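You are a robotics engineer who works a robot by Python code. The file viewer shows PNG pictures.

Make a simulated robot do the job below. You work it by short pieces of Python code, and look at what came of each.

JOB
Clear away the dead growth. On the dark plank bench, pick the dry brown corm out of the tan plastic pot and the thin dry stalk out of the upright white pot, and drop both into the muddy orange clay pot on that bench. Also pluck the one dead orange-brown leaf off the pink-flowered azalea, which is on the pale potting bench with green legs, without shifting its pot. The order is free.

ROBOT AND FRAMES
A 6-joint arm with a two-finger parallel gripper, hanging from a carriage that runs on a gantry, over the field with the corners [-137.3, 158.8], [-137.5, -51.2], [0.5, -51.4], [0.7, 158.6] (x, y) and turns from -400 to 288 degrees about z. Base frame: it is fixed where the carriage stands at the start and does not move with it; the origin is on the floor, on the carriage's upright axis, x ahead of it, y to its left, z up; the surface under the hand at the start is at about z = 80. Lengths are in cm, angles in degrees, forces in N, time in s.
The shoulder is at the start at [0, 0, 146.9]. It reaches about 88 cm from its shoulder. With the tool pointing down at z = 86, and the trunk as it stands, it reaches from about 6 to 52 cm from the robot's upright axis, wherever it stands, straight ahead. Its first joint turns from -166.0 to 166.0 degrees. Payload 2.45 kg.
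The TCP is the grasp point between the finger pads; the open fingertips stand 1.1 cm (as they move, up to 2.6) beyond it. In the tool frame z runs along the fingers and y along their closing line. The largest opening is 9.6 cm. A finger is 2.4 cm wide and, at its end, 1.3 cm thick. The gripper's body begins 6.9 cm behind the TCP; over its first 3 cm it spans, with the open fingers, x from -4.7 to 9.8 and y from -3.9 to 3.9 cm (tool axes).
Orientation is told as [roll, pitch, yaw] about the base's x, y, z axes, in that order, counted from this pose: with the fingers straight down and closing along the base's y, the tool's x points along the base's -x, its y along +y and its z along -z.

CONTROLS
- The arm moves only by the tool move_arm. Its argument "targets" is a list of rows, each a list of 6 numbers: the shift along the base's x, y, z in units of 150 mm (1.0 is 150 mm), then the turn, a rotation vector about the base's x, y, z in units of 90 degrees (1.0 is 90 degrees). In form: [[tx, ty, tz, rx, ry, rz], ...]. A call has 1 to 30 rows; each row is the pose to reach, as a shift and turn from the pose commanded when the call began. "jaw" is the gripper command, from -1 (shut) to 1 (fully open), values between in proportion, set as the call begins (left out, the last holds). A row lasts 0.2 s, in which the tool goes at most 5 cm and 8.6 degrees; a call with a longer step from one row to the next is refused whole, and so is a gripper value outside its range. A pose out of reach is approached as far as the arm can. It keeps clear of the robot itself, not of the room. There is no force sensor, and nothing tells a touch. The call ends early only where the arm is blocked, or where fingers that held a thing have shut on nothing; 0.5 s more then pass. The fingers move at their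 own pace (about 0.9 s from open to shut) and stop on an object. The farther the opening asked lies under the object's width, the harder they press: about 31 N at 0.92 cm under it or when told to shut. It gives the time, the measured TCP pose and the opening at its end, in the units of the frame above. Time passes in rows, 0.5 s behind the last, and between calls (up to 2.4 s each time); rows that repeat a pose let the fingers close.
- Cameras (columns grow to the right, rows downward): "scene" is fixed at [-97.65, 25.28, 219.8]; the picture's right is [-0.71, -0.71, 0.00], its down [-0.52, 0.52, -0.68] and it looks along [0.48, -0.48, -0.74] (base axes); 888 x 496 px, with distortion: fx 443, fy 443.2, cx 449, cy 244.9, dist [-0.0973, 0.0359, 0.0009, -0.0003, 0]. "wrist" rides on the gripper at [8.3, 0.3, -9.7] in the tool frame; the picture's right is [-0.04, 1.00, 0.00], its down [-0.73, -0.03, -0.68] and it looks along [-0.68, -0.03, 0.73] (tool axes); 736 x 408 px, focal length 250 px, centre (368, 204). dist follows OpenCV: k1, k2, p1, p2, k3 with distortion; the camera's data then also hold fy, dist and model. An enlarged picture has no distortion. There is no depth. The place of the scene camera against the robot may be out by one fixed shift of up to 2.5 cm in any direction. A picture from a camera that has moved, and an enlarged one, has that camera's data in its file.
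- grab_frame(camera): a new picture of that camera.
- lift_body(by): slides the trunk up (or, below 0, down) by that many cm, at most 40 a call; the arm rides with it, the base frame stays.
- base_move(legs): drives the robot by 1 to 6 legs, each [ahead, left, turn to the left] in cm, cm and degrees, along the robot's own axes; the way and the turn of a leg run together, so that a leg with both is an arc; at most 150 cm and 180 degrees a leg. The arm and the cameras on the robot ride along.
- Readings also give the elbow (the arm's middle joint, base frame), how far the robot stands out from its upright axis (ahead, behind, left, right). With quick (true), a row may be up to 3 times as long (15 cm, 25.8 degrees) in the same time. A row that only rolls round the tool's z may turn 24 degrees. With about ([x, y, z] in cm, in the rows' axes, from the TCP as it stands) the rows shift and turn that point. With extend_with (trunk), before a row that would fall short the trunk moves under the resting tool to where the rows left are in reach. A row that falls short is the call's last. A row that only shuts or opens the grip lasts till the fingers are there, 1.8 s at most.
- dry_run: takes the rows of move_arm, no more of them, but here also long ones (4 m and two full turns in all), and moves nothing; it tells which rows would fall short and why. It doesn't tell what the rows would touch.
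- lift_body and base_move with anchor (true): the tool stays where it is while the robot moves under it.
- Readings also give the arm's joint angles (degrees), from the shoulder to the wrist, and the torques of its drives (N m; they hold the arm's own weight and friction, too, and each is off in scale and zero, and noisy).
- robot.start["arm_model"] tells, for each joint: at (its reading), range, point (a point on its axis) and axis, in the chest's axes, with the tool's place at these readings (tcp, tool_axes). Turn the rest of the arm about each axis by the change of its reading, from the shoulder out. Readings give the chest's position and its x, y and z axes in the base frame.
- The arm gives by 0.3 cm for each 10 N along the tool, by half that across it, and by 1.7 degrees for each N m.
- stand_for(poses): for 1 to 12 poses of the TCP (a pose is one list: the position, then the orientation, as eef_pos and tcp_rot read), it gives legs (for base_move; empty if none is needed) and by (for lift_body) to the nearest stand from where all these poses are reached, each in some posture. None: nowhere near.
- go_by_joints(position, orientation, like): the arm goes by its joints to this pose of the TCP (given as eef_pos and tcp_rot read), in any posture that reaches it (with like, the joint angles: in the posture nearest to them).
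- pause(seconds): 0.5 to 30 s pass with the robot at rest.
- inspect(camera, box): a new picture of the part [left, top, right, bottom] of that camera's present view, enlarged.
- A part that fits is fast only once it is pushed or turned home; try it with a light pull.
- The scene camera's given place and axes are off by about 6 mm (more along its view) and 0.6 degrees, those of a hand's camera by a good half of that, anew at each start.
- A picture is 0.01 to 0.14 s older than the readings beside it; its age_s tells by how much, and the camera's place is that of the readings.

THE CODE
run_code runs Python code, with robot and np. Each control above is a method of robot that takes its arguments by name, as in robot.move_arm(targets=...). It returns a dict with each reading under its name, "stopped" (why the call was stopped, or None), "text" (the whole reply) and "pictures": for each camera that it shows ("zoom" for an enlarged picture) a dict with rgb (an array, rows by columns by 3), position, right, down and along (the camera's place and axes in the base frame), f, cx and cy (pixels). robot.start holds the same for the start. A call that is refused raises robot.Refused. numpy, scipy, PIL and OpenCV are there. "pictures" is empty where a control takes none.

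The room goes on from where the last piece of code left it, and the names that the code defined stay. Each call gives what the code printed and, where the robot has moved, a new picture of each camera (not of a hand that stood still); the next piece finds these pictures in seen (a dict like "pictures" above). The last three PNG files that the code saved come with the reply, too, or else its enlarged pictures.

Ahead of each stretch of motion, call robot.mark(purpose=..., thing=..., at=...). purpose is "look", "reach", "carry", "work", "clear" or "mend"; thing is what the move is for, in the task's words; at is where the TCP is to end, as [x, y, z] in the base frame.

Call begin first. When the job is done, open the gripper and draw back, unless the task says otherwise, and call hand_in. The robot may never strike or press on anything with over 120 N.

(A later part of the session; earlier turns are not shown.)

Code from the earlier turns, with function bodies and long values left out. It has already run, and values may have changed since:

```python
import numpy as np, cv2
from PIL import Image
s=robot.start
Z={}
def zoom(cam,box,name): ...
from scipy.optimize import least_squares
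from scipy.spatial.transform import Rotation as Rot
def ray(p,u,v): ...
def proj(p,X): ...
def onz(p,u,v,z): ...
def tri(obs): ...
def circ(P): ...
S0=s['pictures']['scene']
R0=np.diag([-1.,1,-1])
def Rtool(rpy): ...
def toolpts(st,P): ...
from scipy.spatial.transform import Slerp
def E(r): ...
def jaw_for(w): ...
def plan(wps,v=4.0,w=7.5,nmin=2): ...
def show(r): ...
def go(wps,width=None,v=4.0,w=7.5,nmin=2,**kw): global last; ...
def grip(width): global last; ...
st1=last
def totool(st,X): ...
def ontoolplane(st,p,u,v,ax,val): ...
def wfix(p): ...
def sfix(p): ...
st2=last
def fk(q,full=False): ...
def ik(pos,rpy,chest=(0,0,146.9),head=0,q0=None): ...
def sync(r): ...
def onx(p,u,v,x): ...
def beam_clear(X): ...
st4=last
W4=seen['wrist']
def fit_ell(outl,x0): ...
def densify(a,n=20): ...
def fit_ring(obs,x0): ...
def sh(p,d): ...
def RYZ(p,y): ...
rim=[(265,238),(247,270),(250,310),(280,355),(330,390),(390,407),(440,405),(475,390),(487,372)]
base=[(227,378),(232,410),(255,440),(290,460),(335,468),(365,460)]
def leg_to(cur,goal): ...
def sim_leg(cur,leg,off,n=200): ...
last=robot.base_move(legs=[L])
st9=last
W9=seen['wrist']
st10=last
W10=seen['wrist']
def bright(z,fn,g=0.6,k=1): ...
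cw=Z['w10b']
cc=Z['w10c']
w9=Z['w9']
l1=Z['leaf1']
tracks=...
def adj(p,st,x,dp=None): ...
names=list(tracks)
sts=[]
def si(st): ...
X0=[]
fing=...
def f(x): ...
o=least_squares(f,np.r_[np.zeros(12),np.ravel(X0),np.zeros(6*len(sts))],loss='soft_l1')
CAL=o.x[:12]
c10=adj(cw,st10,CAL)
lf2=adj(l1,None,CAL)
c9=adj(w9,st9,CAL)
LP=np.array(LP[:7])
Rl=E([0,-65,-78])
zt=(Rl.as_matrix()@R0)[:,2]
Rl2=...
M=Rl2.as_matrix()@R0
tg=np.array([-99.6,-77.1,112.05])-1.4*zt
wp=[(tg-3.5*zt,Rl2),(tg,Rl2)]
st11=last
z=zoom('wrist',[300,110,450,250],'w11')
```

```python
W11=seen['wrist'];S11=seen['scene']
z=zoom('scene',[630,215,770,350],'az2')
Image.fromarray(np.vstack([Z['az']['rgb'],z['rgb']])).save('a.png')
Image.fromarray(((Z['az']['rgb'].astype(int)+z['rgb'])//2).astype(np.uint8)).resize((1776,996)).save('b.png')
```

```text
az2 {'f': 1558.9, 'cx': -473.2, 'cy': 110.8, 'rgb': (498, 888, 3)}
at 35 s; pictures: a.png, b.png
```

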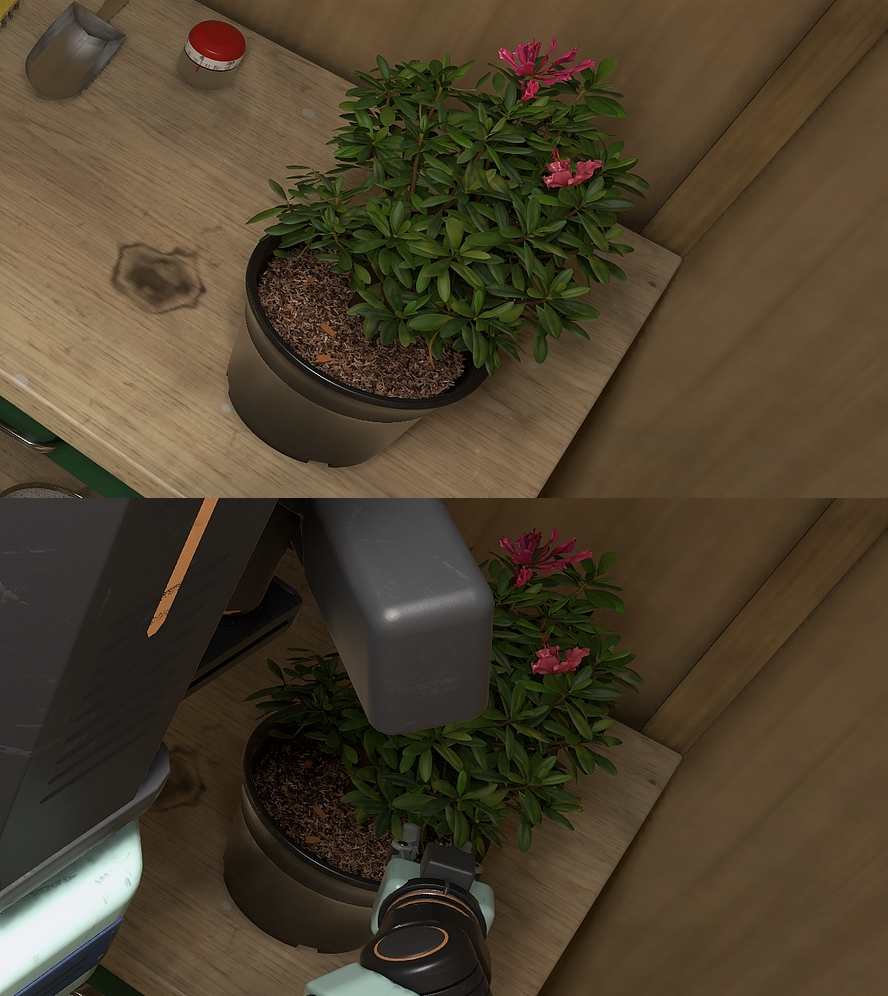

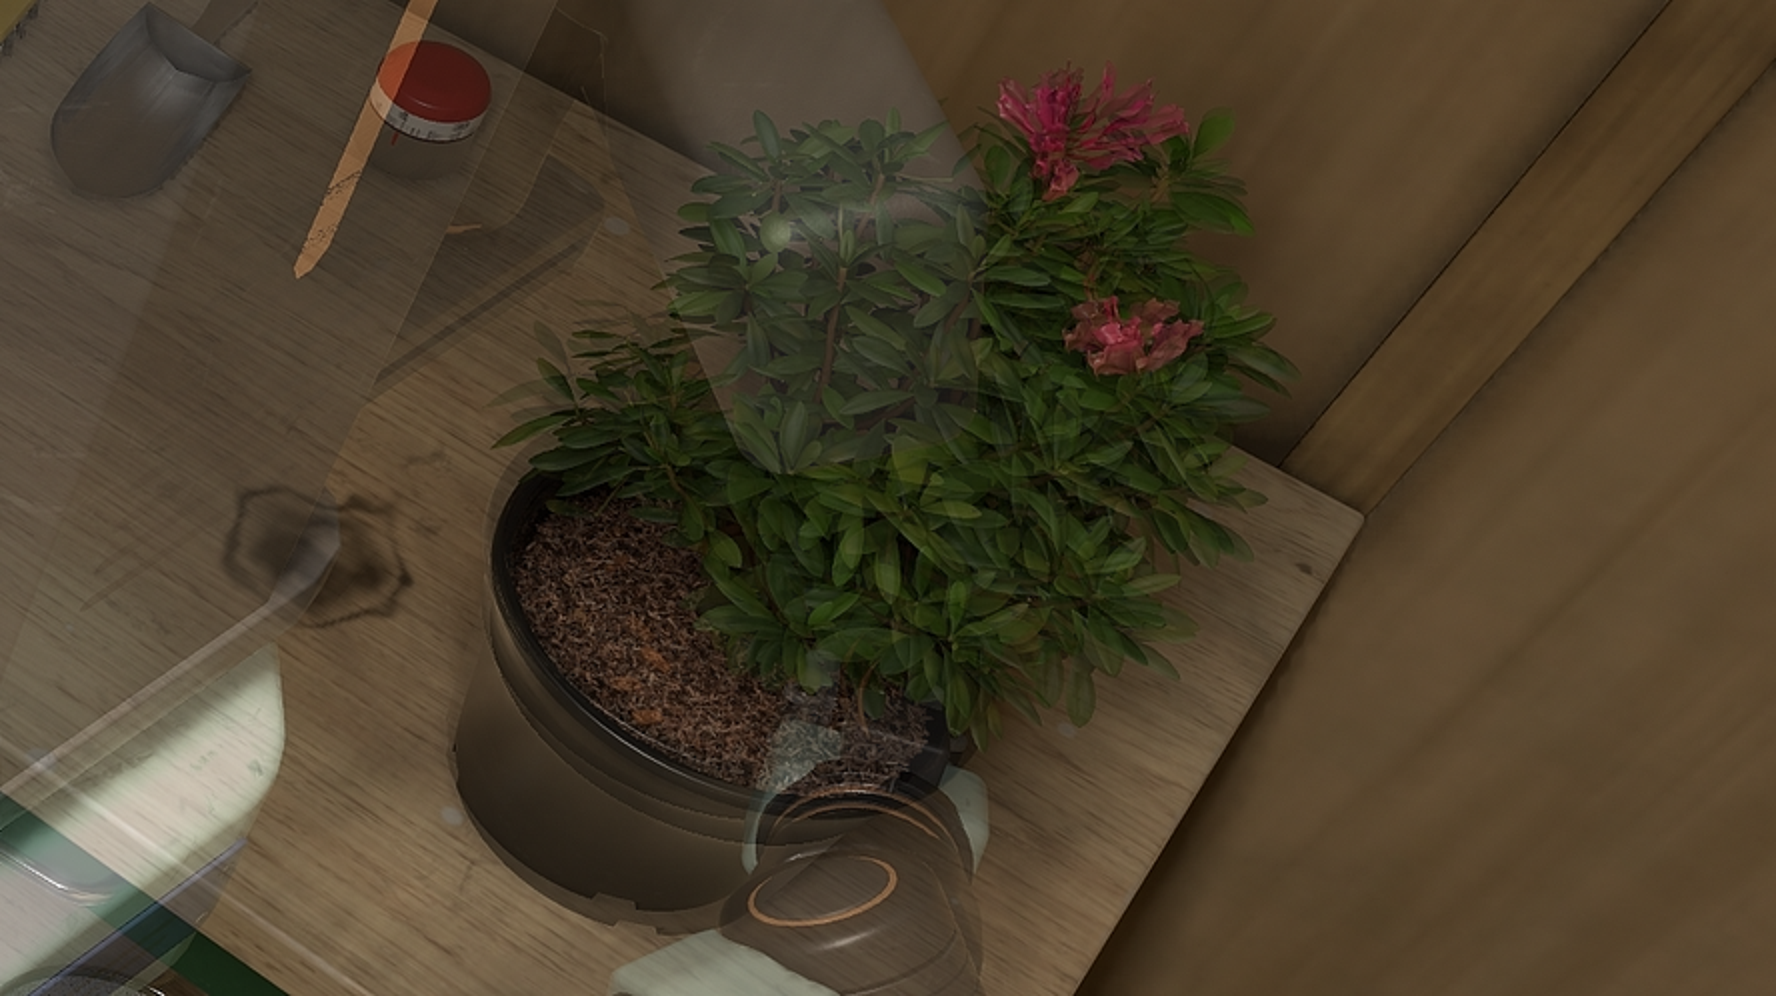

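```python
A0=adj(Z['az'],None,CAL)
def track(im0,im1,u,v,h=14,sr=30):
    g0=cv2.cvtColor(im0,cv2.COLOR_RGB2GRAY).astype(np.float32);g1=cv2.cvtColor(im1,cv2.COLOR_RGB2GRAY).astype(np.float32)
    t=g0[v-h:v+h+1,u-h:u+h+1];y0=max(0,v-h-sr);x0=max(0,u-h-sr)
    m=cv2.matchTemplate(g1[y0:v+h+sr+1,x0:u+h+sr+1],t,cv2.TM_CCOEFF_NORMED);_,mx,_,l=cv2.minMaxLoc(m)
    return x0+l[0]+h,y0+l[1]+h,mx
feats=[(318,460,88.3),(323,358,101.5),(328,329,101.5),(572,173,132),(540,65,135),(262,214,112),(541,348,114),(610,268,118),(430,322,117),(383,330,113)]
def potshift(im):
    a=[];b=[]
    for u,v,zz in feats:
        u2,v2,q=track(Z['az']['rgb'],im,u,v);p0=onz(A0,u,v,zz);p1=onz(A0,u2,v2,zz);print((u,v),(u2,v2),round(q,2),p0,p1-p0)
        if q>0.7:a.append(p0[:2]);b.append(p1[:2])
    a=np.array(a);b=np.array(b);c=np.array([-93.4,-86.3])
    def g(x):
        R=Rot.from_euler('z',x[2],degrees=True).as_matrix()[:2,:2];return ((a-c)@R.T+c+x[:2]-b).ravel()
    o=least_squares(g,[0,0,0],loss='soft_l1',f_scale=.15);print('shift',o.x);return o.x
PS=potshift(Z['az2']['rgb'])
print('rim',np.array(circ(np.array([onz(A0,u,v,103.6) for u,v in rim]))))
print('hand pts',toolpts(st11,[[9.8,3.9,-6.9],[9.8,-3.9,-6.9],[9.8,0,-10],[8.3,0,-9.7]]))
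print('finger tips',toolpts(st11,[[x,y,2.55] for x in(-1.2,1.2) for y in(-2.7,-1.2,1.2,2.7)]))
```

```text
(318, 460) (307, 447) 0.96 [-97.52 -80.44  88.3 ] [ 1.38 -0.59  0.  ]
(323, 358) (313, 342) 0.53 [-93.18 -79.81 101.5 ] [ 1.42 -1.   -0.  ]
(328, 329) (320, 314) 0.38 [-92.08 -83.1  101.5 ] [ 1.27 -1.06  0.  ]
(572, 173) (561, 162) 0.51 [-99.98 -80.41 132.  ] [ 0.97 -0.52  0.  ]
(540, 65) (540, 56) 0.41 [-94.18 -86.   135.  ] [ 0.37 -0.97  0.  ]
(262, 214) (258, 195) 0.61 [-82.96 -80.94 112.  ] [ 1.28 -1.77 -0.  ]
(541, 348) (526, 340) 0.65 [-105.64  -81.72  114.  ] [ 1.15  0.06 -0.  ]
(610, 268) (595, 260) 0.76 [-106.29  -89.31  118.  ] [1.15 0.01 0.  ]
(430, 322) (413, 304) 0.62 [-98.25 -75.03 117.  ] [ 1.69 -0.76  0.  ]
(383, 330) (375, 318) 0.56 [-95.88 -75.51 113.  ] [ 0.99 -0.69 -0.  ]
shift [ 1.19 -0.7  -2.75]
rim [-93.67 -85.57  10.39   0.09]
hand pts [[ -99.65  -65.09  106.04]
 [-107.1   -67.18  107.03]
 [-103.97  -63.39  107.85]
 [-103.58  -64.23  109.07]]
finger tips [[-101.67  -79.41  112.75]
 [-100.24  -79.    112.56]
 [ -97.94  -78.36  112.26]
 [ -96.51  -77.96  112.07]
 [-102.21  -78.49  110.59]
 [-100.78  -78.09  110.41]
 [ -98.48  -77.45  110.1 ]
 [ -97.05  -77.05  109.91]]
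at 35 s; pictures: none, as the robot has not moved
```

```python
c11=adj(Z['w11'],st11,CAL)
PT=dict(zip(names,o.x[12:12+3*len(names)].reshape(-1,3)))
m11={'tip':(381,165),'g1':(200.5,1.5),'g4':(338,48.5),'g6':(68.5,102),'g7':(0,241.5)}
sc=[((318,460),(307,447),88.3),((323,358),(313,342),101.5),((328,329),(320,314),101.5),((572,173),(561,162),132),((262,214),(258,195),112),((541,348),(526,340),114),((540,65),(537,55),135)]
pc=np.array([-93.6,-85.8,0])
def mv(x,P): return Rot.from_euler('z',x[2],degrees=True).apply(np.atleast_2d(P)-pc)+pc+[x[0],x[1],0]
def g(x):
    res=[]
    for k,uv in m11.items(): res+=list((proj(c11,mv(x,PT[k]))[0]-uv)/4)
    for a,b,zz in sc: res+=list((proj(A0,mv(x,onz(A0,*a,zz)))[0]-b)/1)
    return res
o2=least_squares(g,[1,-1,-3],loss='soft_l1');PS=o2.x;print(PS,np.round(o2.fun,1))
LP2=mv(PS,LP);print(totool(st11,LP2));print(proj(c11,LP2)*2)
tw,res=tri([(c10,620,280),(lf2,322,170)]);print('twig tip before',tw,res,totool(st11,tw),'now',totool(st11,mv(PS,tw)))
for nm,a,b in [('A',(335,360),(343,248)),('B',(336,391),(375,307)),('C',(298,210),(372,198))]:
    q=dict(c10);q['position']=mv(PS,c10['position'])[0]
    for k in('right','down','along'):q[k]=Rot.from_euler('z',PS[2],degrees=True).apply(c10[k])
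    X,res=tri([(q,*a),(c11,*b)]);print(nm,X,res,totool(st11,X))
z=zoom('scene',[675,295,720,328],'leaf2');bright(z,'a.png',0.6,1.5)
z=zoom('wrist',[340,135,460,215],'w11b');bright(z,'b.png',0.5,2)
```

```text
[ 0.91 -0.94 -3.85] [ 6.   2.5 15.1 17.8 -4.4 -0.5 -2.2 -1.  -1.8 -1.4  1.4  0.1  1.   0.9
  1.8  1.3 -4.4 -2.2  0.1  1.2  0.2 -1.8 -4.5 -2. ]
[[-3.89  0.68  3.8 ]
 [-2.55  1.09  2.4 ]
 [-1.95  1.33  2.53]
 [-1.25  1.44  2.32]
 [-0.47  1.32  1.96]
 [ 0.11  1.05  1.72]
 [ 0.5   0.77  1.46]]
[[782.   528.15]
 [826.38 521.36]
 [849.63 470.49]
 [864.52 430.02]
 [858.83 389.29]
 [833.6  355.14]
 [805.76 337.07]]
twig tip before [-96.44 -77.28 113.33] [0.07, 0.07] [[-2.08  2.79  1.42]] now [[-2.71  4.01  2.38]]
A [-98.62 -81.67 114.22] [0.12, 0.12] [[-4.07 -0.58  4.52]]
B [-98.63 -78.59 114.58] [0.07, 0.07] [[-3.22  0.19  1.64]]
C [-99.03 -78.44 112.23] [0.12, 0.12] [[-0.96  0.15  2.43]]
leaf2 {'f': 6356.0, 'cx': -3236.2, 'cy': -735.7, 'rgb': (498, 888, 3)}
w11b {'f': 1276.8, 'cx': 204.8, 'cy': 351.9, 'rgb': (408, 736, 3)}
at 35 s; pictures: a.png, b.png
```

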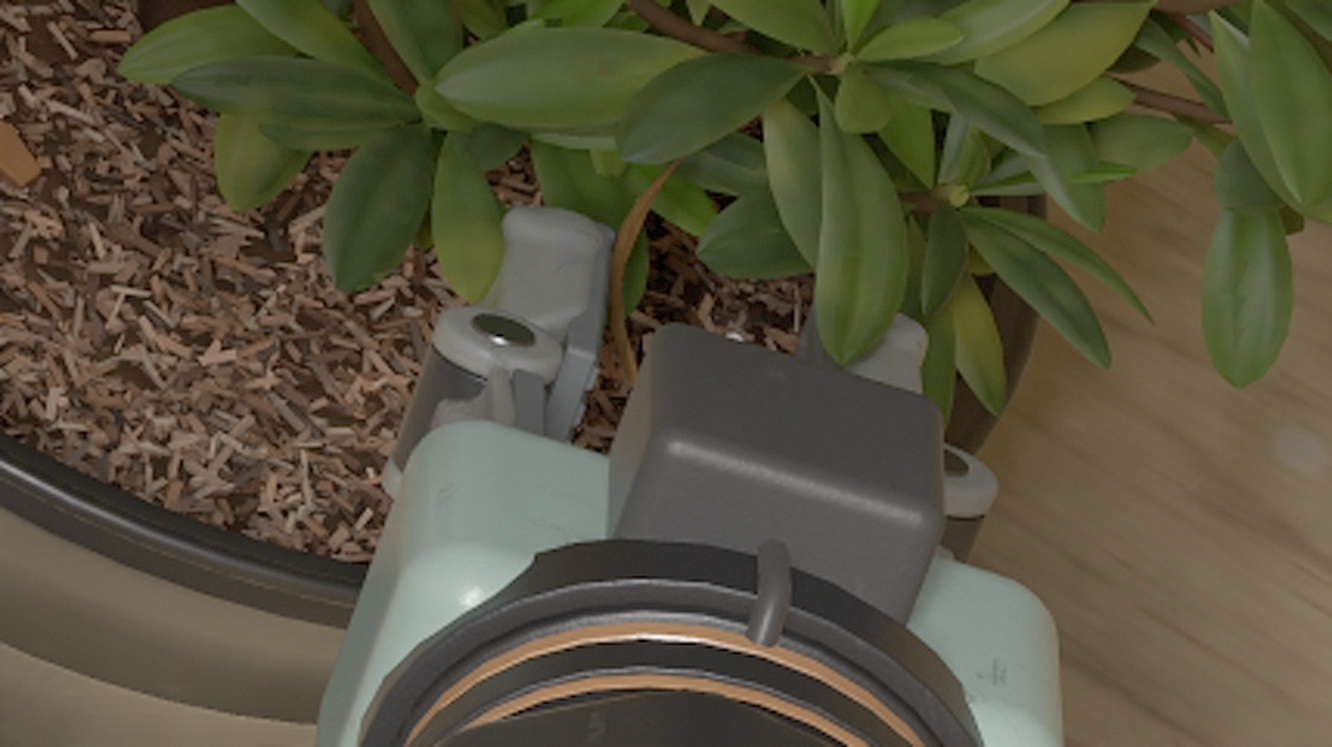

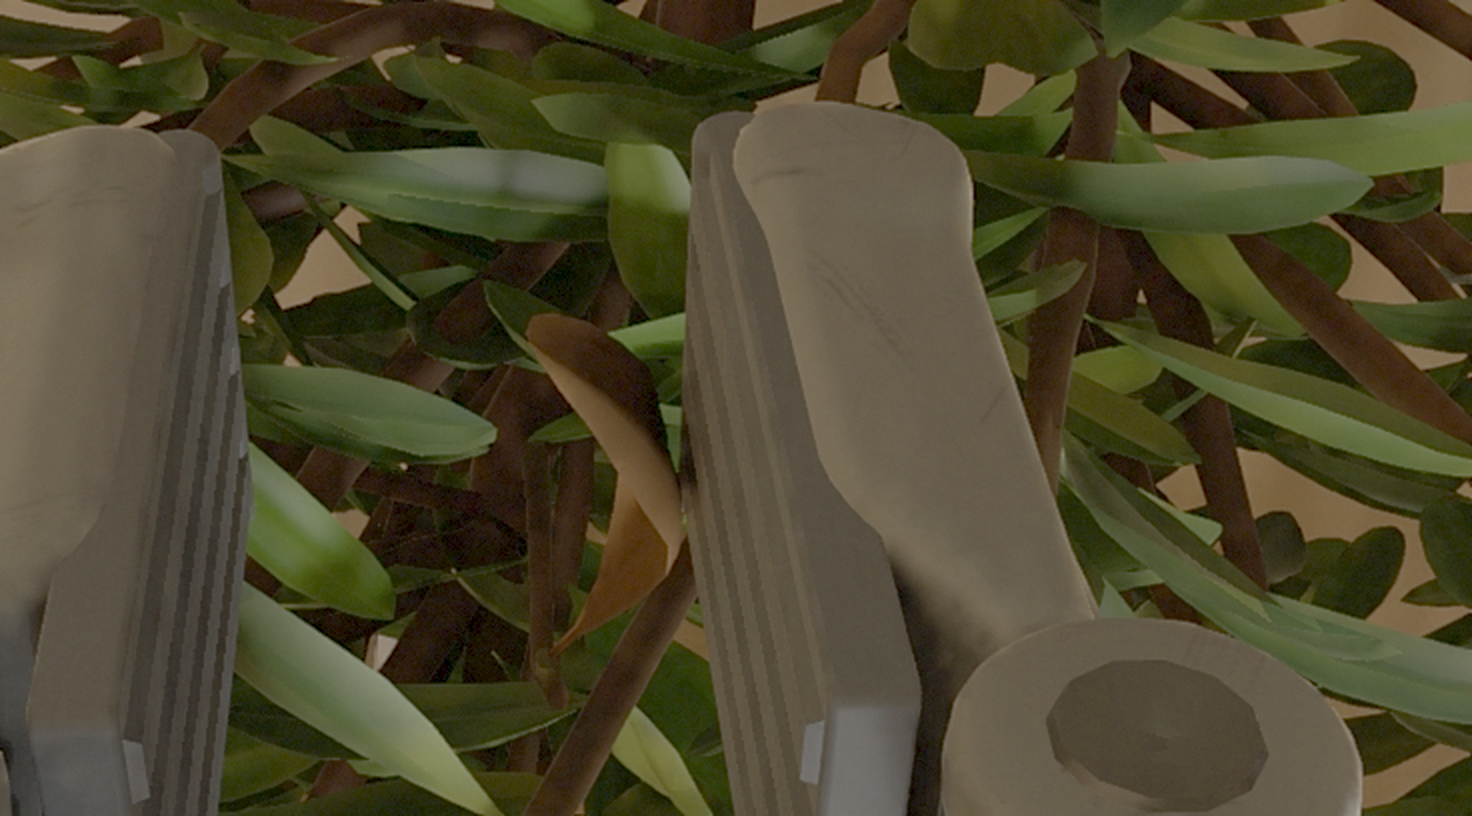

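```python
robot.mark(purpose='reach',thing='dead leaf on the azalea',at=tg.tolist())
grip(0);st12=last
z=zoom('scene',[675,295,720,328],'leaf3');bright(z,'a.png',0.6,1.5)
z=zoom('wrist',[300,110,450,250],'w12');bright(z,'b.png',0.5,2)
z=zoom('scene',[630,215,770,350],'az3')
print([track(Z['az2']['rgb'],z['rgb'],u,v) for u,v in[(307,447),(313,342),(561,162),(526,340)]])
```

```text
{'time_s': 40.6, 'eef_pos': [-99.62, -76.07, 112.43], 'tcp_rot': [-16.6, -63.8, -59.4], 'gripper_width': 0.49, 'joint angles': [16.8, 25.5, 0.0, 81.5, 43.4, -57.0, -54.6], 'joint torques': [-0.07, 12.26, -1.88, 7.84, 0.65, 1.43, 0.07], 'robot x, y, heading': [-81.24, -13.29, -100.9], 'chest position': [-81.37, -13.27, 146.73], 'stopped': None}
leaf3 {'f': 6356.0, 'cx': -3236.2, 'cy': -735.7, 'rgb': (498, 888, 3)}
w12 {'f': 729.6, 'cx': 347.6, 'cy': 273.9, 'rgb': (408, 736, 3)}
az3 {'f': 1558.9, 'cx': -473.2, 'cy': 110.8, 'rgb': (498, 888, 3)}
[(307, 447, 0.9943325519561768), (313, 342, 0.8909172415733337), (561, 162, 0.9524162411689758), (526, 340, 0.9573270082473755)]
at 41 s; pictures: scene, wrist, a.png, b.png
```

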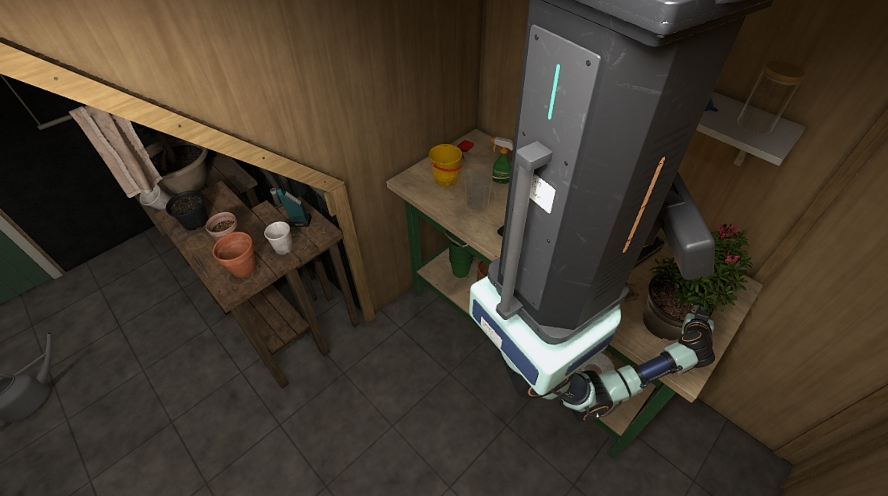

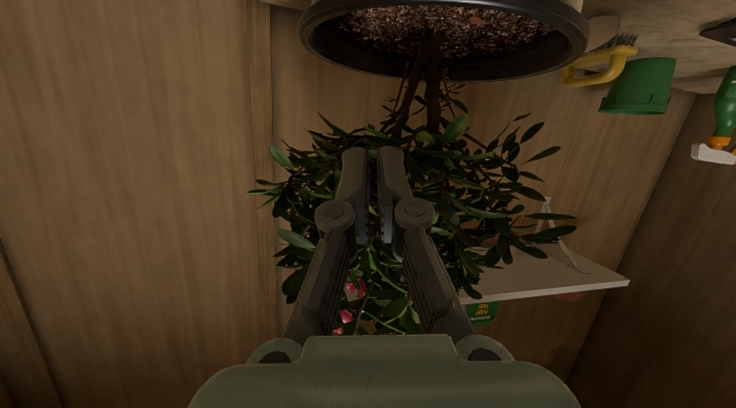

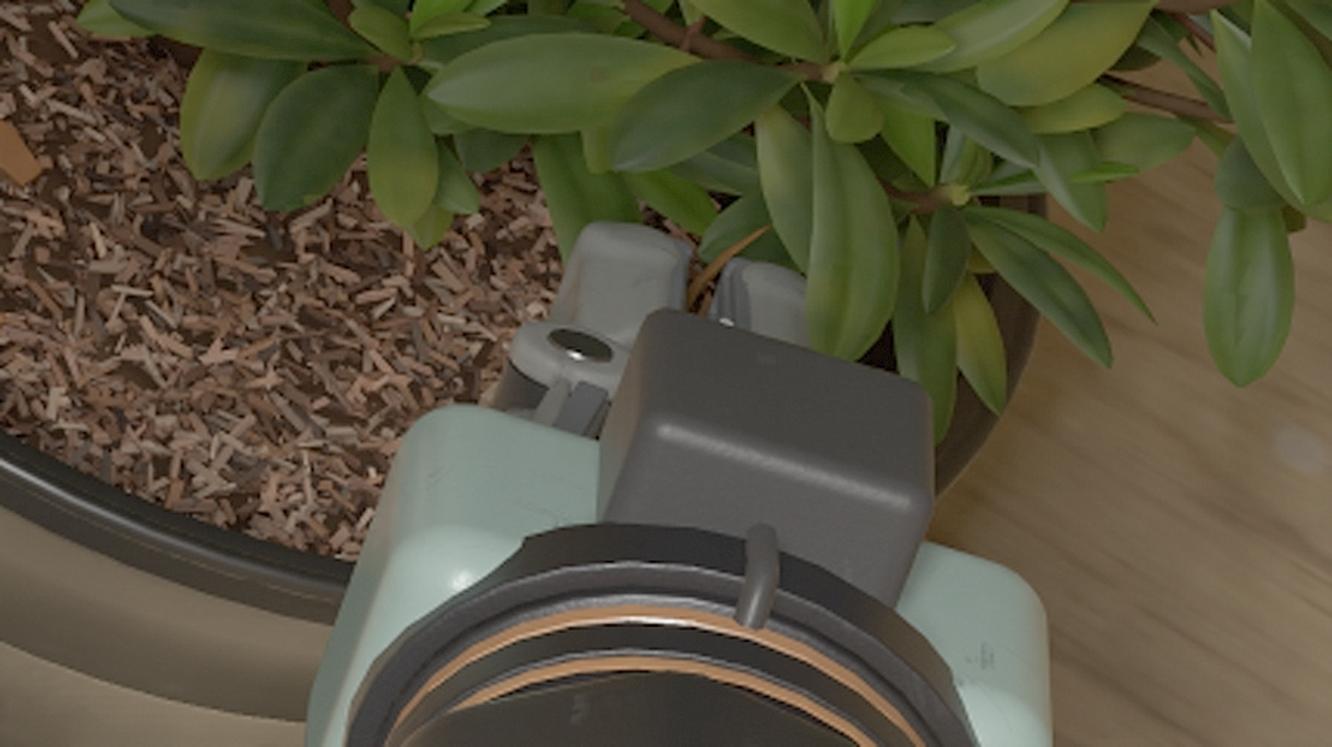

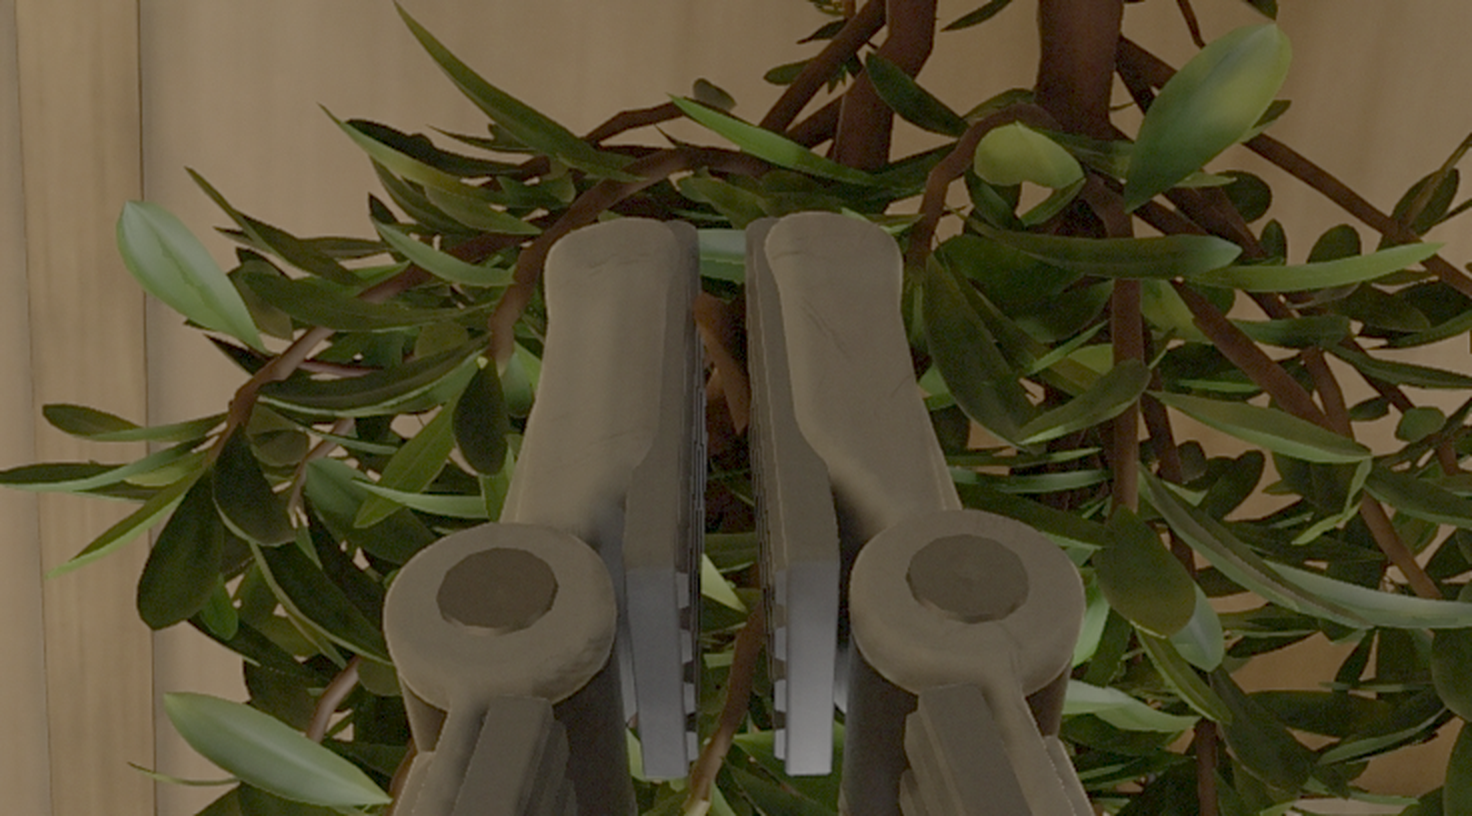

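```python
out=tg-7*zt+[0,0,-1.0]
robot.mark(purpose='work',thing='pluck the dead leaf off the azalea',at=out.tolist())
r=go([(out,Rl2)],v=1.3);st13=last
z=zoom('wrist',[300,80,480,240],'w13');bright(z,'a.png',0.5,2)
z=zoom('scene',[630,215,770,350],'az4');Image.fromarray(np.vstack([Z['az']['rgb'],z['rgb']])).save('b.png')
print([track(Z['az2']['rgb'],z['rgb'],u,v) for u,v in[(307,447),(313,342),(561,162),(526,340)]])
```

```text
6 rows
{'time_s': 42.4, 'eef_pos': [-101.03, -69.77, 114.54], 'tcp_rot': [-16.7, -63.7, -59.7], 'gripper_width': 0.49, 'joint angles': [22.3, 18.7, 0.0, 96.0, 44.5, -66.1, -52.7], 'joint torques': [0.15, 11.09, -1.47, 6.84, 0.75, 1.54, -0.04], 'robot x, y, heading': [-81.24, -13.29, -100.9], 'chest position': [-81.37, -13.26, 146.73], 'stopped': None}
w13 {'f': 638.4, 'cx': 311.9, 'cy': 316.2, 'rgb': (408, 736, 3)}
az4 {'f': 1558.9, 'cx': -473.2, 'cy': 110.8, 'rgb': (498, 888, 3)}
[(307, 447, 0.9939405918121338), (313, 342, 0.8906266689300537), (561, 162, 0.9530235528945923), (526, 340, 0.9297464489936829)]
at 42 s; pictures: scene, wrist, a.png, b.png
```

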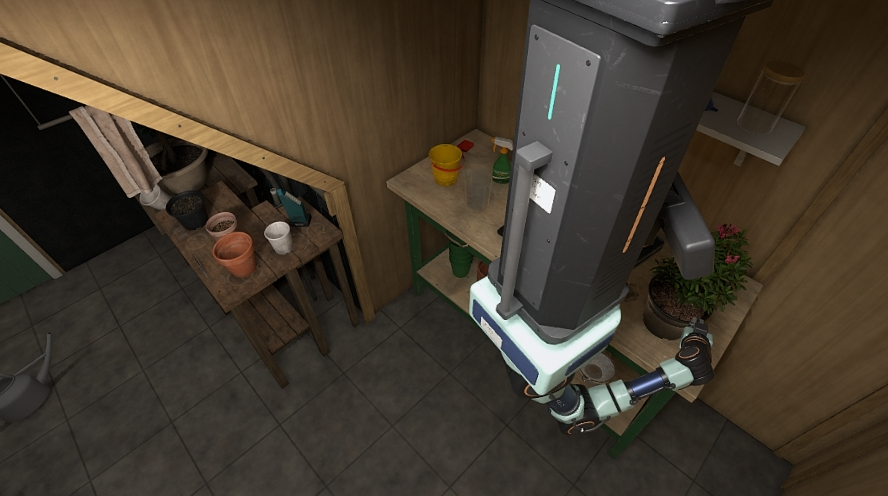

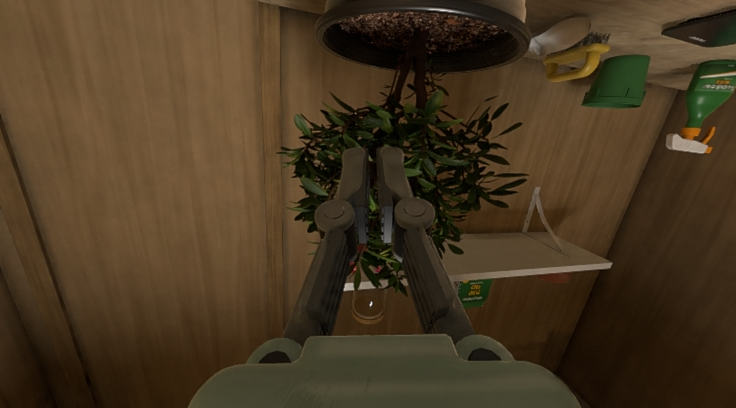

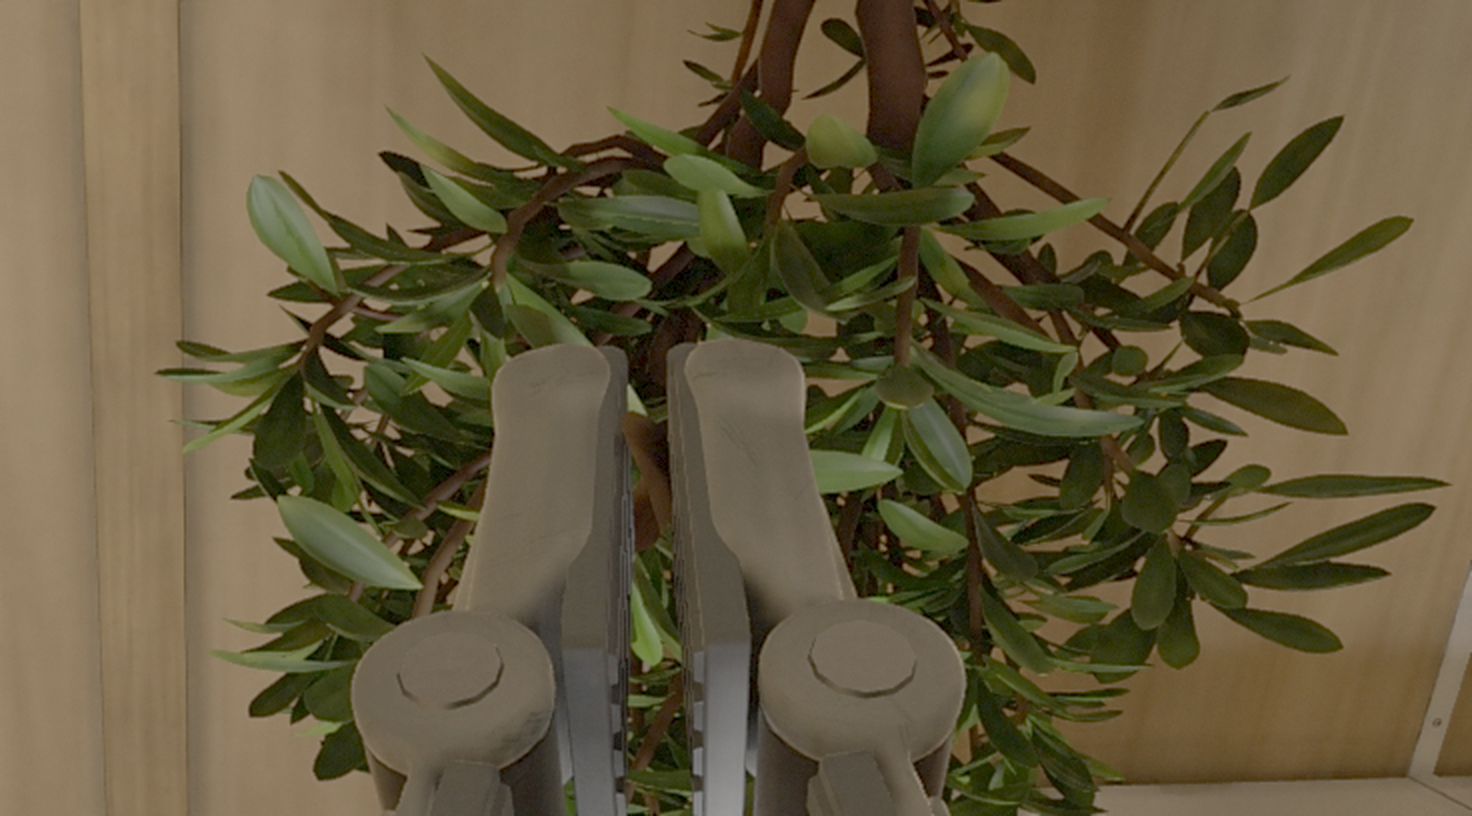

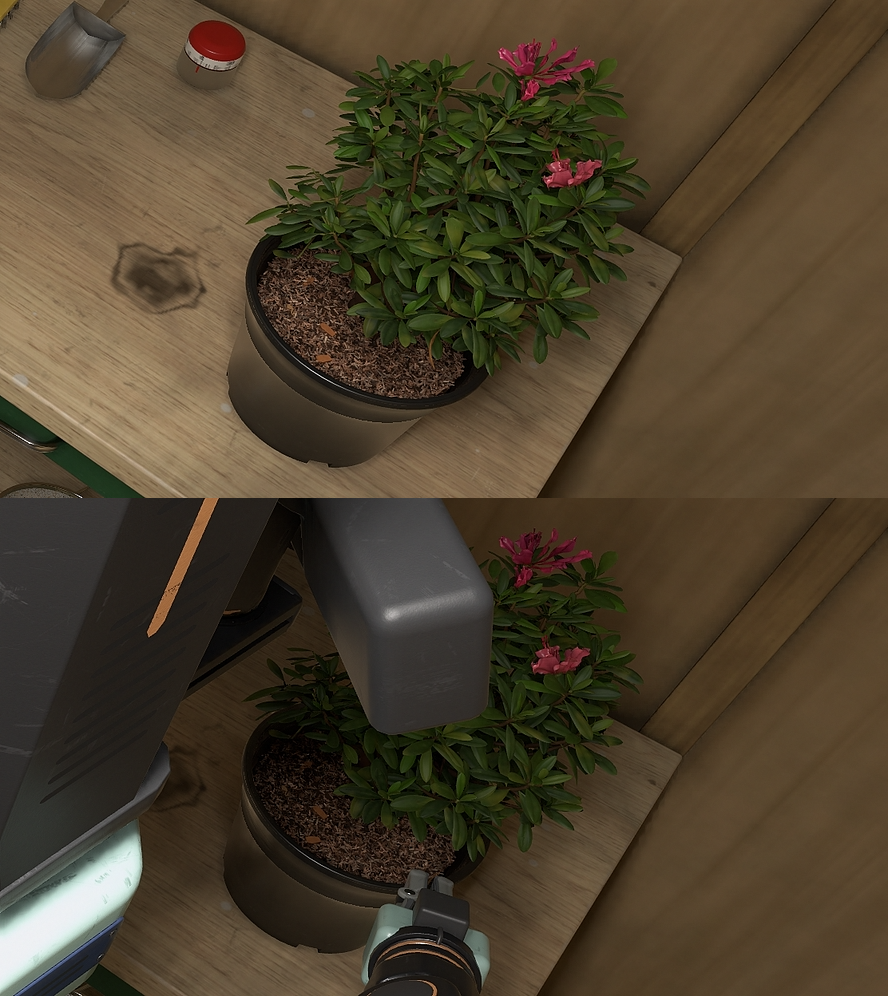

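```python
W13=seen['wrist'];c13=adj(W13,st13,CAL)
for z in (88.2,):print('base',np.array(circ(np.array([onz(A0,u,v,z) for u,v in base]))))
for z in (103,103.6):print('rim',z,np.array(circ(np.array([onz(A0,u,v,z) for u,v in rim]))))
rimW=[(315,28),(325,48),(360,63),(400,71),(440,73),(490,67),(520,55),(531,38),(522,20),(495,7),(345,6),(322,16)]
for z in (102.5,103,103.6):print('rimW',z,np.array(circ(np.array([onz(c13,u,v,z) for u,v in rimW]))))
cW11=adj(W11,st11,CAL);z13=adj(Z['w13'],st13,CAL)
for a,b in [((645,39),(528,114)),((671,58),(543,122)),((706,109),(559,146)),((724,242),(577,215))]:
    print(tri([(z13,*a),(cW11,*b)]))
print(tri([(z13,724,242),(A0,243,203)]))
print('timer',onz(A0,210,80,88.2),'trowel',onz(A0,60,98,88.2),'scale',onz(adj(Z['pb'],None,CAL),186,95,88.2),onz(adj(Z['pb'],None,CAL),243,48,88.2))
```

```text
base [-93.66 -85.51   7.19   0.06]
rim 103 [-93.64 -86.15  10.45   0.09]
rim 103.6 [-93.67 -85.57  10.39   0.09]
rimW 102.5 [-91.64 -89.84  12.06   0.36]
rimW 103 [-92.37 -88.07  11.39   0.34]
rimW 103.6 [-93.25 -85.95  10.57   0.32]
(array([-83.23, -84.46, 106.95]), [0.03, 0.03])
(array([-82.58, -83.34, 107.64]), [0.05, 0.05])
(array([-80.49, -82.88, 109.54]), [0.06, 0.06])
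(array([-82.53, -78.18, 114.53]), [0.16, 0.16])
(array([-81.74, -78.66, 114.62]), [0.3, 0.3])
timer [ -65.88 -119.01   88.2 ] trowel [ -55.05 -104.35   88.2 ] scale [-37.38 -78.81  88.2 ] [ -37.77 -100.44   88.2 ]
at 42 s; pictures: none, as the robot has not moved
```

```python
c0=np.array([-93.66,-85.53]);c1=c0+PS[:2]
def closest(p,u,v,c):
    oo,d=ray(p,u,v);t=np.linspace(100,220,2000);P=oo+t[:,None]*d;return P,np.hypot(*(P[:,:2]-c).T)
for u,v in [(236,345),(242,323),(400,436),(418,421)]:
    P,rr_=closest(A0,u,v,c0);m=(P[:,2]>90)&(P[:,2]<103);k=(rr_[m]-7.2)/(P[m,2]-88.2);print('slope',k.min().round(3),P[m][k.argmin()])
Rp=E([0,-60,-155]);Mp=Rp.as_matrix()@R0
nrm=np.array([np.cos(np.radians(-27)),np.sin(np.radians(-27)),0])
con=np.r_[c1,96.3]+8.55*nrm;corner=np.array([-1.0,-1.7,2.45])
Tc=con-Mp@corner;print('TCP at contact',Tc)
back=Rot.from_euler('z',-PS[2],degrees=True).apply(con-np.r_[c1,0])+np.r_[c0,0]-con;print('push',back)
HP=np.array([[x,y,z] for z in(-6.9,-10,-16) for x in(-4.7,9.8) for y in(-3.9,3.9)]+[[x,-2.6,-2.5] for x in(-1.4,1.4)]+[[x,-3.6,-6.5] for x in(-1.4,1.4)]+[[-2.5,-.8,2.5]])
Wp=Tc+HP@Mp.T;print(np.c_[HP,Wp,np.hypot(*(Wp[:,:2]-c1).T)])
ch=np.array(last['chest position']);hd=-100.9
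pre=Tc+[5.5,-1.5,0];print('pre',pre)
for dy in (24,27,30): print(dy,ik(pre+[0,dy,0],Rp,ch,hd,[-30,20,0,60,-60,-60,60]),ik(Tc,Rp,ch-[0,dy,0],hd,[-30,20,0,60,-60,-60,60]))
```

```text
slope 0.138 [-86.15 -83.49  92.42]
slope 0.145 [-85.67 -83.25  95.85]
slope 0.195 [-101.72  -83.36   94.05]
slope 0.171 [-102.11  -83.54   96.86]
TCP at contact [-82.04 -90.78  96.66]
push [-0.66  1.46  0.  ]
[[ -4.7   -3.9   -6.9  -80.4  -85.71 104.18  12.37]
 [ -4.7    3.9   -6.9  -77.11 -92.78 104.18  16.87]
 [  9.8   -3.9   -6.9  -73.83 -82.65  91.62  19.3 ]
 [  9.8    3.9   -6.9  -70.53 -89.72  91.62  22.45]
 [ -4.7   -3.9  -10.   -77.97 -84.58 105.73  14.9 ]
 [ -4.7    3.9  -10.   -74.67 -91.65 105.73  18.81]
 [  9.8   -3.9  -10.   -71.4  -81.52  93.17  21.92]
 [  9.8    3.9  -10.   -68.1  -88.59  93.17  24.74]
 [ -4.7   -3.9  -16.   -73.26 -82.38 108.73  19.92]
 [ -4.7    3.9  -16.   -69.96 -89.45 108.73  22.98]
 [  9.8   -3.9  -16.   -66.69 -79.32  96.17  27.03]
 [  9.8    3.9  -16.   -63.39 -86.39  96.17  29.36]
 [ -1.4   -2.6   -2.5  -81.81 -87.81  99.12  11.02]
 [  1.4   -2.6   -2.5  -80.54 -87.21  96.7   12.23]
 [ -1.4   -3.6   -6.5  -79.09 -85.44 101.12  13.7 ]
 [  1.4   -3.6   -6.5  -77.82 -84.84  98.7   15.02]
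 [ -2.5   -0.8    2.5  -85.47 -91.5   97.57   8.85]]
pre [-76.54 -92.28  96.66]
24 (array([-36.3,  36.7,   0. ,  35.4, -61.1, -81.5, 105.8]), 0.0, True) (array([-31.1,  26.6,   0. ,  53.2, -61. , -80.8,  96.5]), 0.0, True)
27 (array([-37.7,  28.6,   0. ,  49.8, -60.2, -85.8, 100.9]), 0.0, True) (array([-32.4,  20.5,   0. ,  62.9, -60.4, -83.7,  94. ]), 0.0, True)
30 (array([-39.4,  22.5,   0. ,  59.8, -59.8, -89.2,  98.4]), 0.0, True) (array([-33.9,  15.1,   0. ,  70.9, -60.2, -86.3,  92.5]), 0.0, True)
at 42 s; pictures: none, as the robot has not moved
```

```python
pre=np.array([-75.5,-92.3,97.3])
wp=[([-95,-63.5,111],Slerp([0,1],Rot.concatenate([Rl2,Rp]))(0.27)),(pre+[0,28,0],Rp)]
d=robot.dry_run(targets=plan(wp)[0])['text'];print(d)
if d.startswith('every'):
    robot.mark(purpose='mend',thing="azalea's pot, nudged 1.3 cm",at=pre.tolist())
    r=go(wp);st14=last
```

```text
every row is in reach
12 rows
{'time_s': 45.3, 'eef_pos': [-75.4, -64.53, 97.34], 'tcp_rot': [0.1, -59.9, -155.0], 'gripper_width': 0.49, 'joint angles': [-39.1, 27.7, 0.0, 52.6, -59.8, -87.9, 100.1], 'joint torques': [0.35, 11.97, -1.83, 6.07, -0.71, 0.14, 0.07], 'robot x, y, heading': [-81.24, -13.28, -100.9], 'chest position': [-81.38, -13.26, 146.73], 'stopped': None}
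at 45 s; pictures: scene, wrist
```

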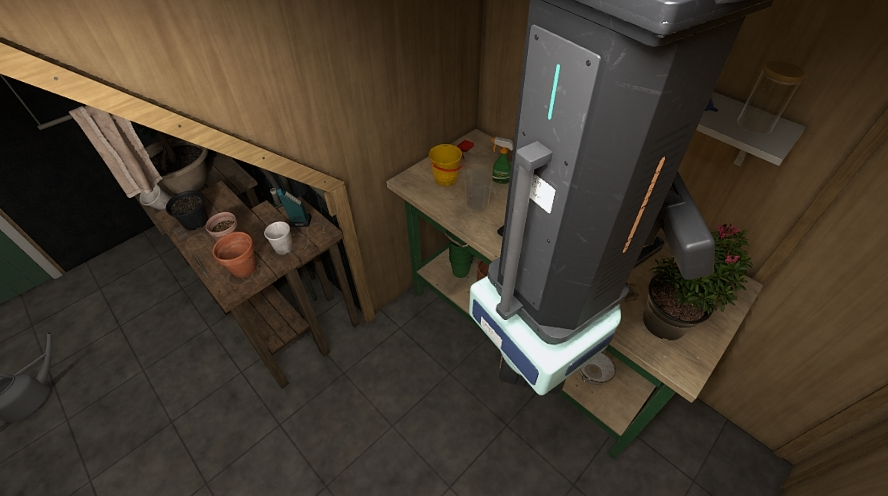

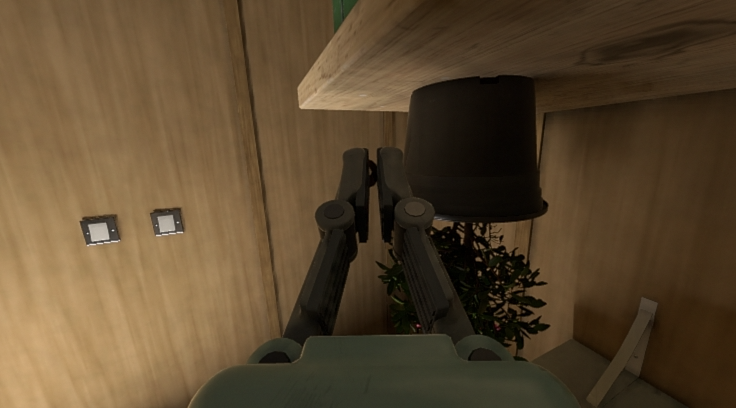

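```python
W14=seen['wrist'];c14=adj(W14,st14,CAL)
print(proj(c14,[[-113.23,-67.62,88.16]]))
b=last['robot x, y, heading']
robot.mark(purpose='mend',thing="azalea's pot, nudged 1.3 cm",at=pre.tolist())
last=robot.base_move(legs=[leg_to(b,[b[0],b[1]-28,b[2]])]);show(last);sync(last);st15=last
z=zoom('scene',[630,215,770,350],'az5')
```

```text
[[298.94 111.15]]
{'time_s': 47.4, 'eef_pos': [-75.33, -93.28, 97.26], 'tcp_rot': [0.1, -59.7, -155.4], 'gripper_width': 0.49, 'joint angles': [-39.1, 28.0, 0.0, 52.3, -59.5, -88.1, 100.2], 'joint torques': [0.21, 11.55, -1.75, 6.54, -0.75, 0.13, -0.04], 'robot x, y, heading': [-81.27, -41.74, -100.8], 'chest position': [-81.16, -41.95, 146.8], 'stopped': None}
az5 {'f': 1558.9, 'cx': -473.2, 'cy': 110.8, 'rgb': (498, 888, 3)}
at 47 s; pictures: scene, wrist, 116_zoom.png
```

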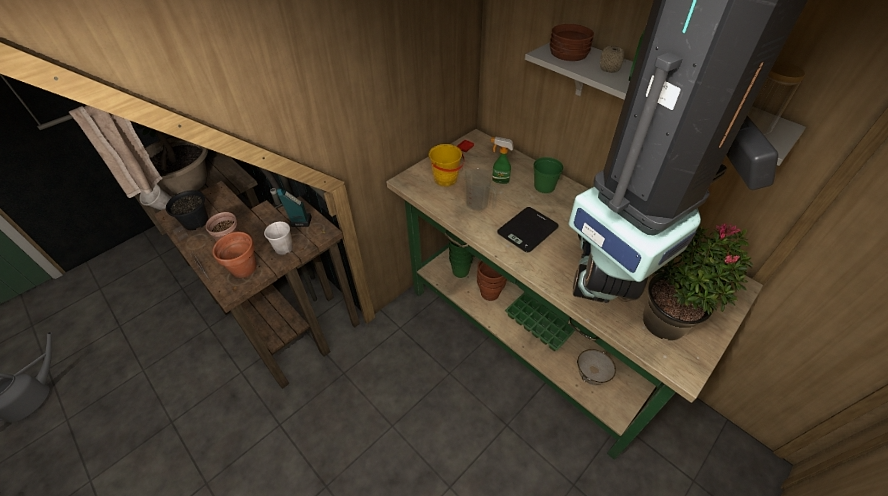

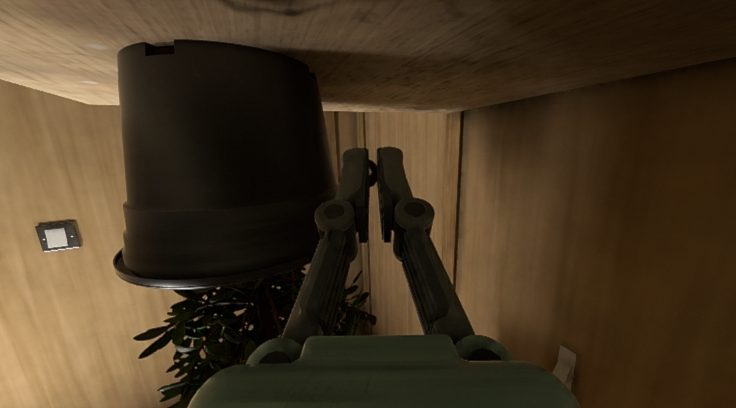

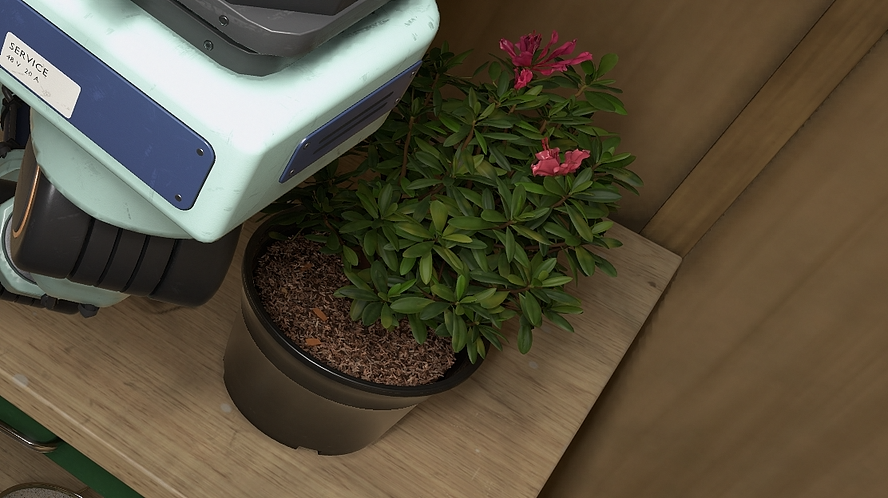

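```python
W15=seen['wrist'];c15=adj(W15,st15,CAL)
def edge(W,v,u0,u1):
    g=W['rgb'][v-1:v+2,u0:u1].astype(float).mean((0,2));d=np.abs(np.diff(g));i=d.argmax();j=slice(max(0,i-1),i+2)
    return u0+0.5+(np.arange(len(d))[j]*d[j]).sum()/d[j].sum()
sil=[(c15,edge(W15,v,108,135),v) for v in (70,90,120,150,190)]+[(c15,edge(W15,v,310,333),v) for v in (85,100,125,145)]+[(c14,edge(W14,v,400,420),v) for v in (100,120,140)]+[(c14,edge(W14,v,528,540),v) for v in (90,105,130)]
def gs(x):
    out=[]
    for p,u,v in sil:
        oo,d=ray(p,u,v);P=oo+np.linspace(10,60,1500)[:,None]*d;out.append((np.hypot(*(P[:,:2]-x[:2]).T)-(x[2]+x[3]*(P[:,2]-96.3))).min())
    return out
o3=least_squares(gs,[*c1,8.5,.15]);print(o3.x,np.round(o3.fun,2),c1)
feats=[(318,460,88.3),(323,358,101.5),(328,329,101.5),(572,173,132),(540,65,135),(541,348,114),(610,268,118),(290,320,101.5),(380,380,101.5),(560,290,118),(600,100,128)]
PS2=potshift(Z['az5']['rgb'])
```

```text
[-92.51 -86.85   8.64   0.12] [-0.01  0.03 -0.02  0.02  0.01 -0.01  0.04  0.04 -0.03 -0.01  0.01 -0.03
 -0.03  0.   -0.03] [-92.75 -86.47]
(318, 460) (308, 447) 0.96 [-97.52 -80.44  88.3 ] [ 1.31 -0.66  0.  ]
(323, 358) (313, 342) 0.59 [-93.18 -79.81 101.5 ] [ 1.42 -1.   -0.  ]
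(328, 329) (320, 314) 0.41 [-92.08 -83.1  101.5 ] [ 1.27 -1.06  0.  ]
(572, 173) (561, 162) 0.58 [-99.98 -80.41 132.  ] [ 0.97 -0.52  0.  ]
(540, 65) (540, 56) 0.35 [-94.18 -86.   135.  ] [ 0.37 -0.97  0.  ]
(541, 348) (526, 339) 0.73 [-105.64  -81.72  114.  ] [ 1.19 -0.04  0.  ]
(610, 268) (596, 260) 0.69 [-106.29  -89.31  118.  ] [ 1.1  -0.05  0.  ]
(290, 320) (283, 303) 0.42 [-89.17 -81.62 101.5 ] [ 1.34 -1.33  0.  ]
(380, 380) (367, 366) 0.44 [-97.8  -81.13 101.5 ] [ 1.46 -0.61 -0.  ]
(560, 290) (542, 279) 0.8 [-104.27  -84.28  118.  ] [ 1.43 -0.1   0.  ]
(600, 100) (600, 95) 0.77 [-98.77 -94.67 128.  ] [ 0.2  -0.57  0.  ]
shift [ 0.87 -0.98 -4.54]
at 47 s; pictures: none, as the robot has not moved
```

```python
cwr=o3.x[:2];con=np.r_[cwr,96.3]+8.64*nrm;Tc=con-Mp@corner;print(Tc)
u_=np.array([-0.62,0.785,0])
wp=[(Tc-3.0*u_,Rp),(Tc-0.2*u_,Rp)]
print(robot.dry_run(targets=plan(wp,v=1.3)[0])['text'])
robot.mark(purpose='mend',thing="azalea's pot, nudged 1.3 cm",at=(Tc+back).tolist())
r=go(wp,v=1.3)
F5=[(308,447,88.3),(313,342,101.5),(320,314,101.5),(561,162,132),(540,56,135),(526,339,114),(596,260,118),(367,366,101.5),(542,279,118),(600,95,128)]
def since5(name):
    z=zoom('scene',[630,215,770,350],name);a=[];b=[]
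    for u,v,zz in F5:
        u2,v2,q=track(Z['az5']['rgb'],z['rgb'],u,v)
        if q>0.5:a.append(onz(A0,u,v,zz));b.append(onz(A0,u2,v2,zz))
    a=np.array(a);b=np.array(b);x=least_squares(lambda x:(mv(x,a)-b).ravel(),[0,0,0],loss='soft_l1',f_scale=.15).x
    print('moved',x,len(a),'left over',x+[0.89,-0.96,-4.2]);return x
since5('az6')
```

```text
[-81.72 -91.2   96.66]
every row is in reach
7 rows
{'time_s': 49.2, 'eef_pos': [-81.37, -91.31, 96.71], 'tcp_rot': [0.4, -60.0, -155.1], 'gripper_width': 0.49, 'joint angles': [-33.4, 18.6, 0.0, 65.8, -60.3, -84.8, 93.8], 'joint torques': [-0.04, 9.03, -1.57, 6.78, -0.82, 0.01, 0.07], 'robot x, y, heading': [-80.96, -41.9, -100.7], 'chest position': [-81.2, -42.05, 146.76], 'stopped': None}
az6 {'f': 1558.9, 'cx': -473.2, 'cy': 110.8, 'rgb': (498, 888, 3)}
moved [0. 0. 0.] 10 left over [ 0.89 -0.96 -4.2 ]
at 49 s; pictures: scene, wrist, 120_zoom.png
```

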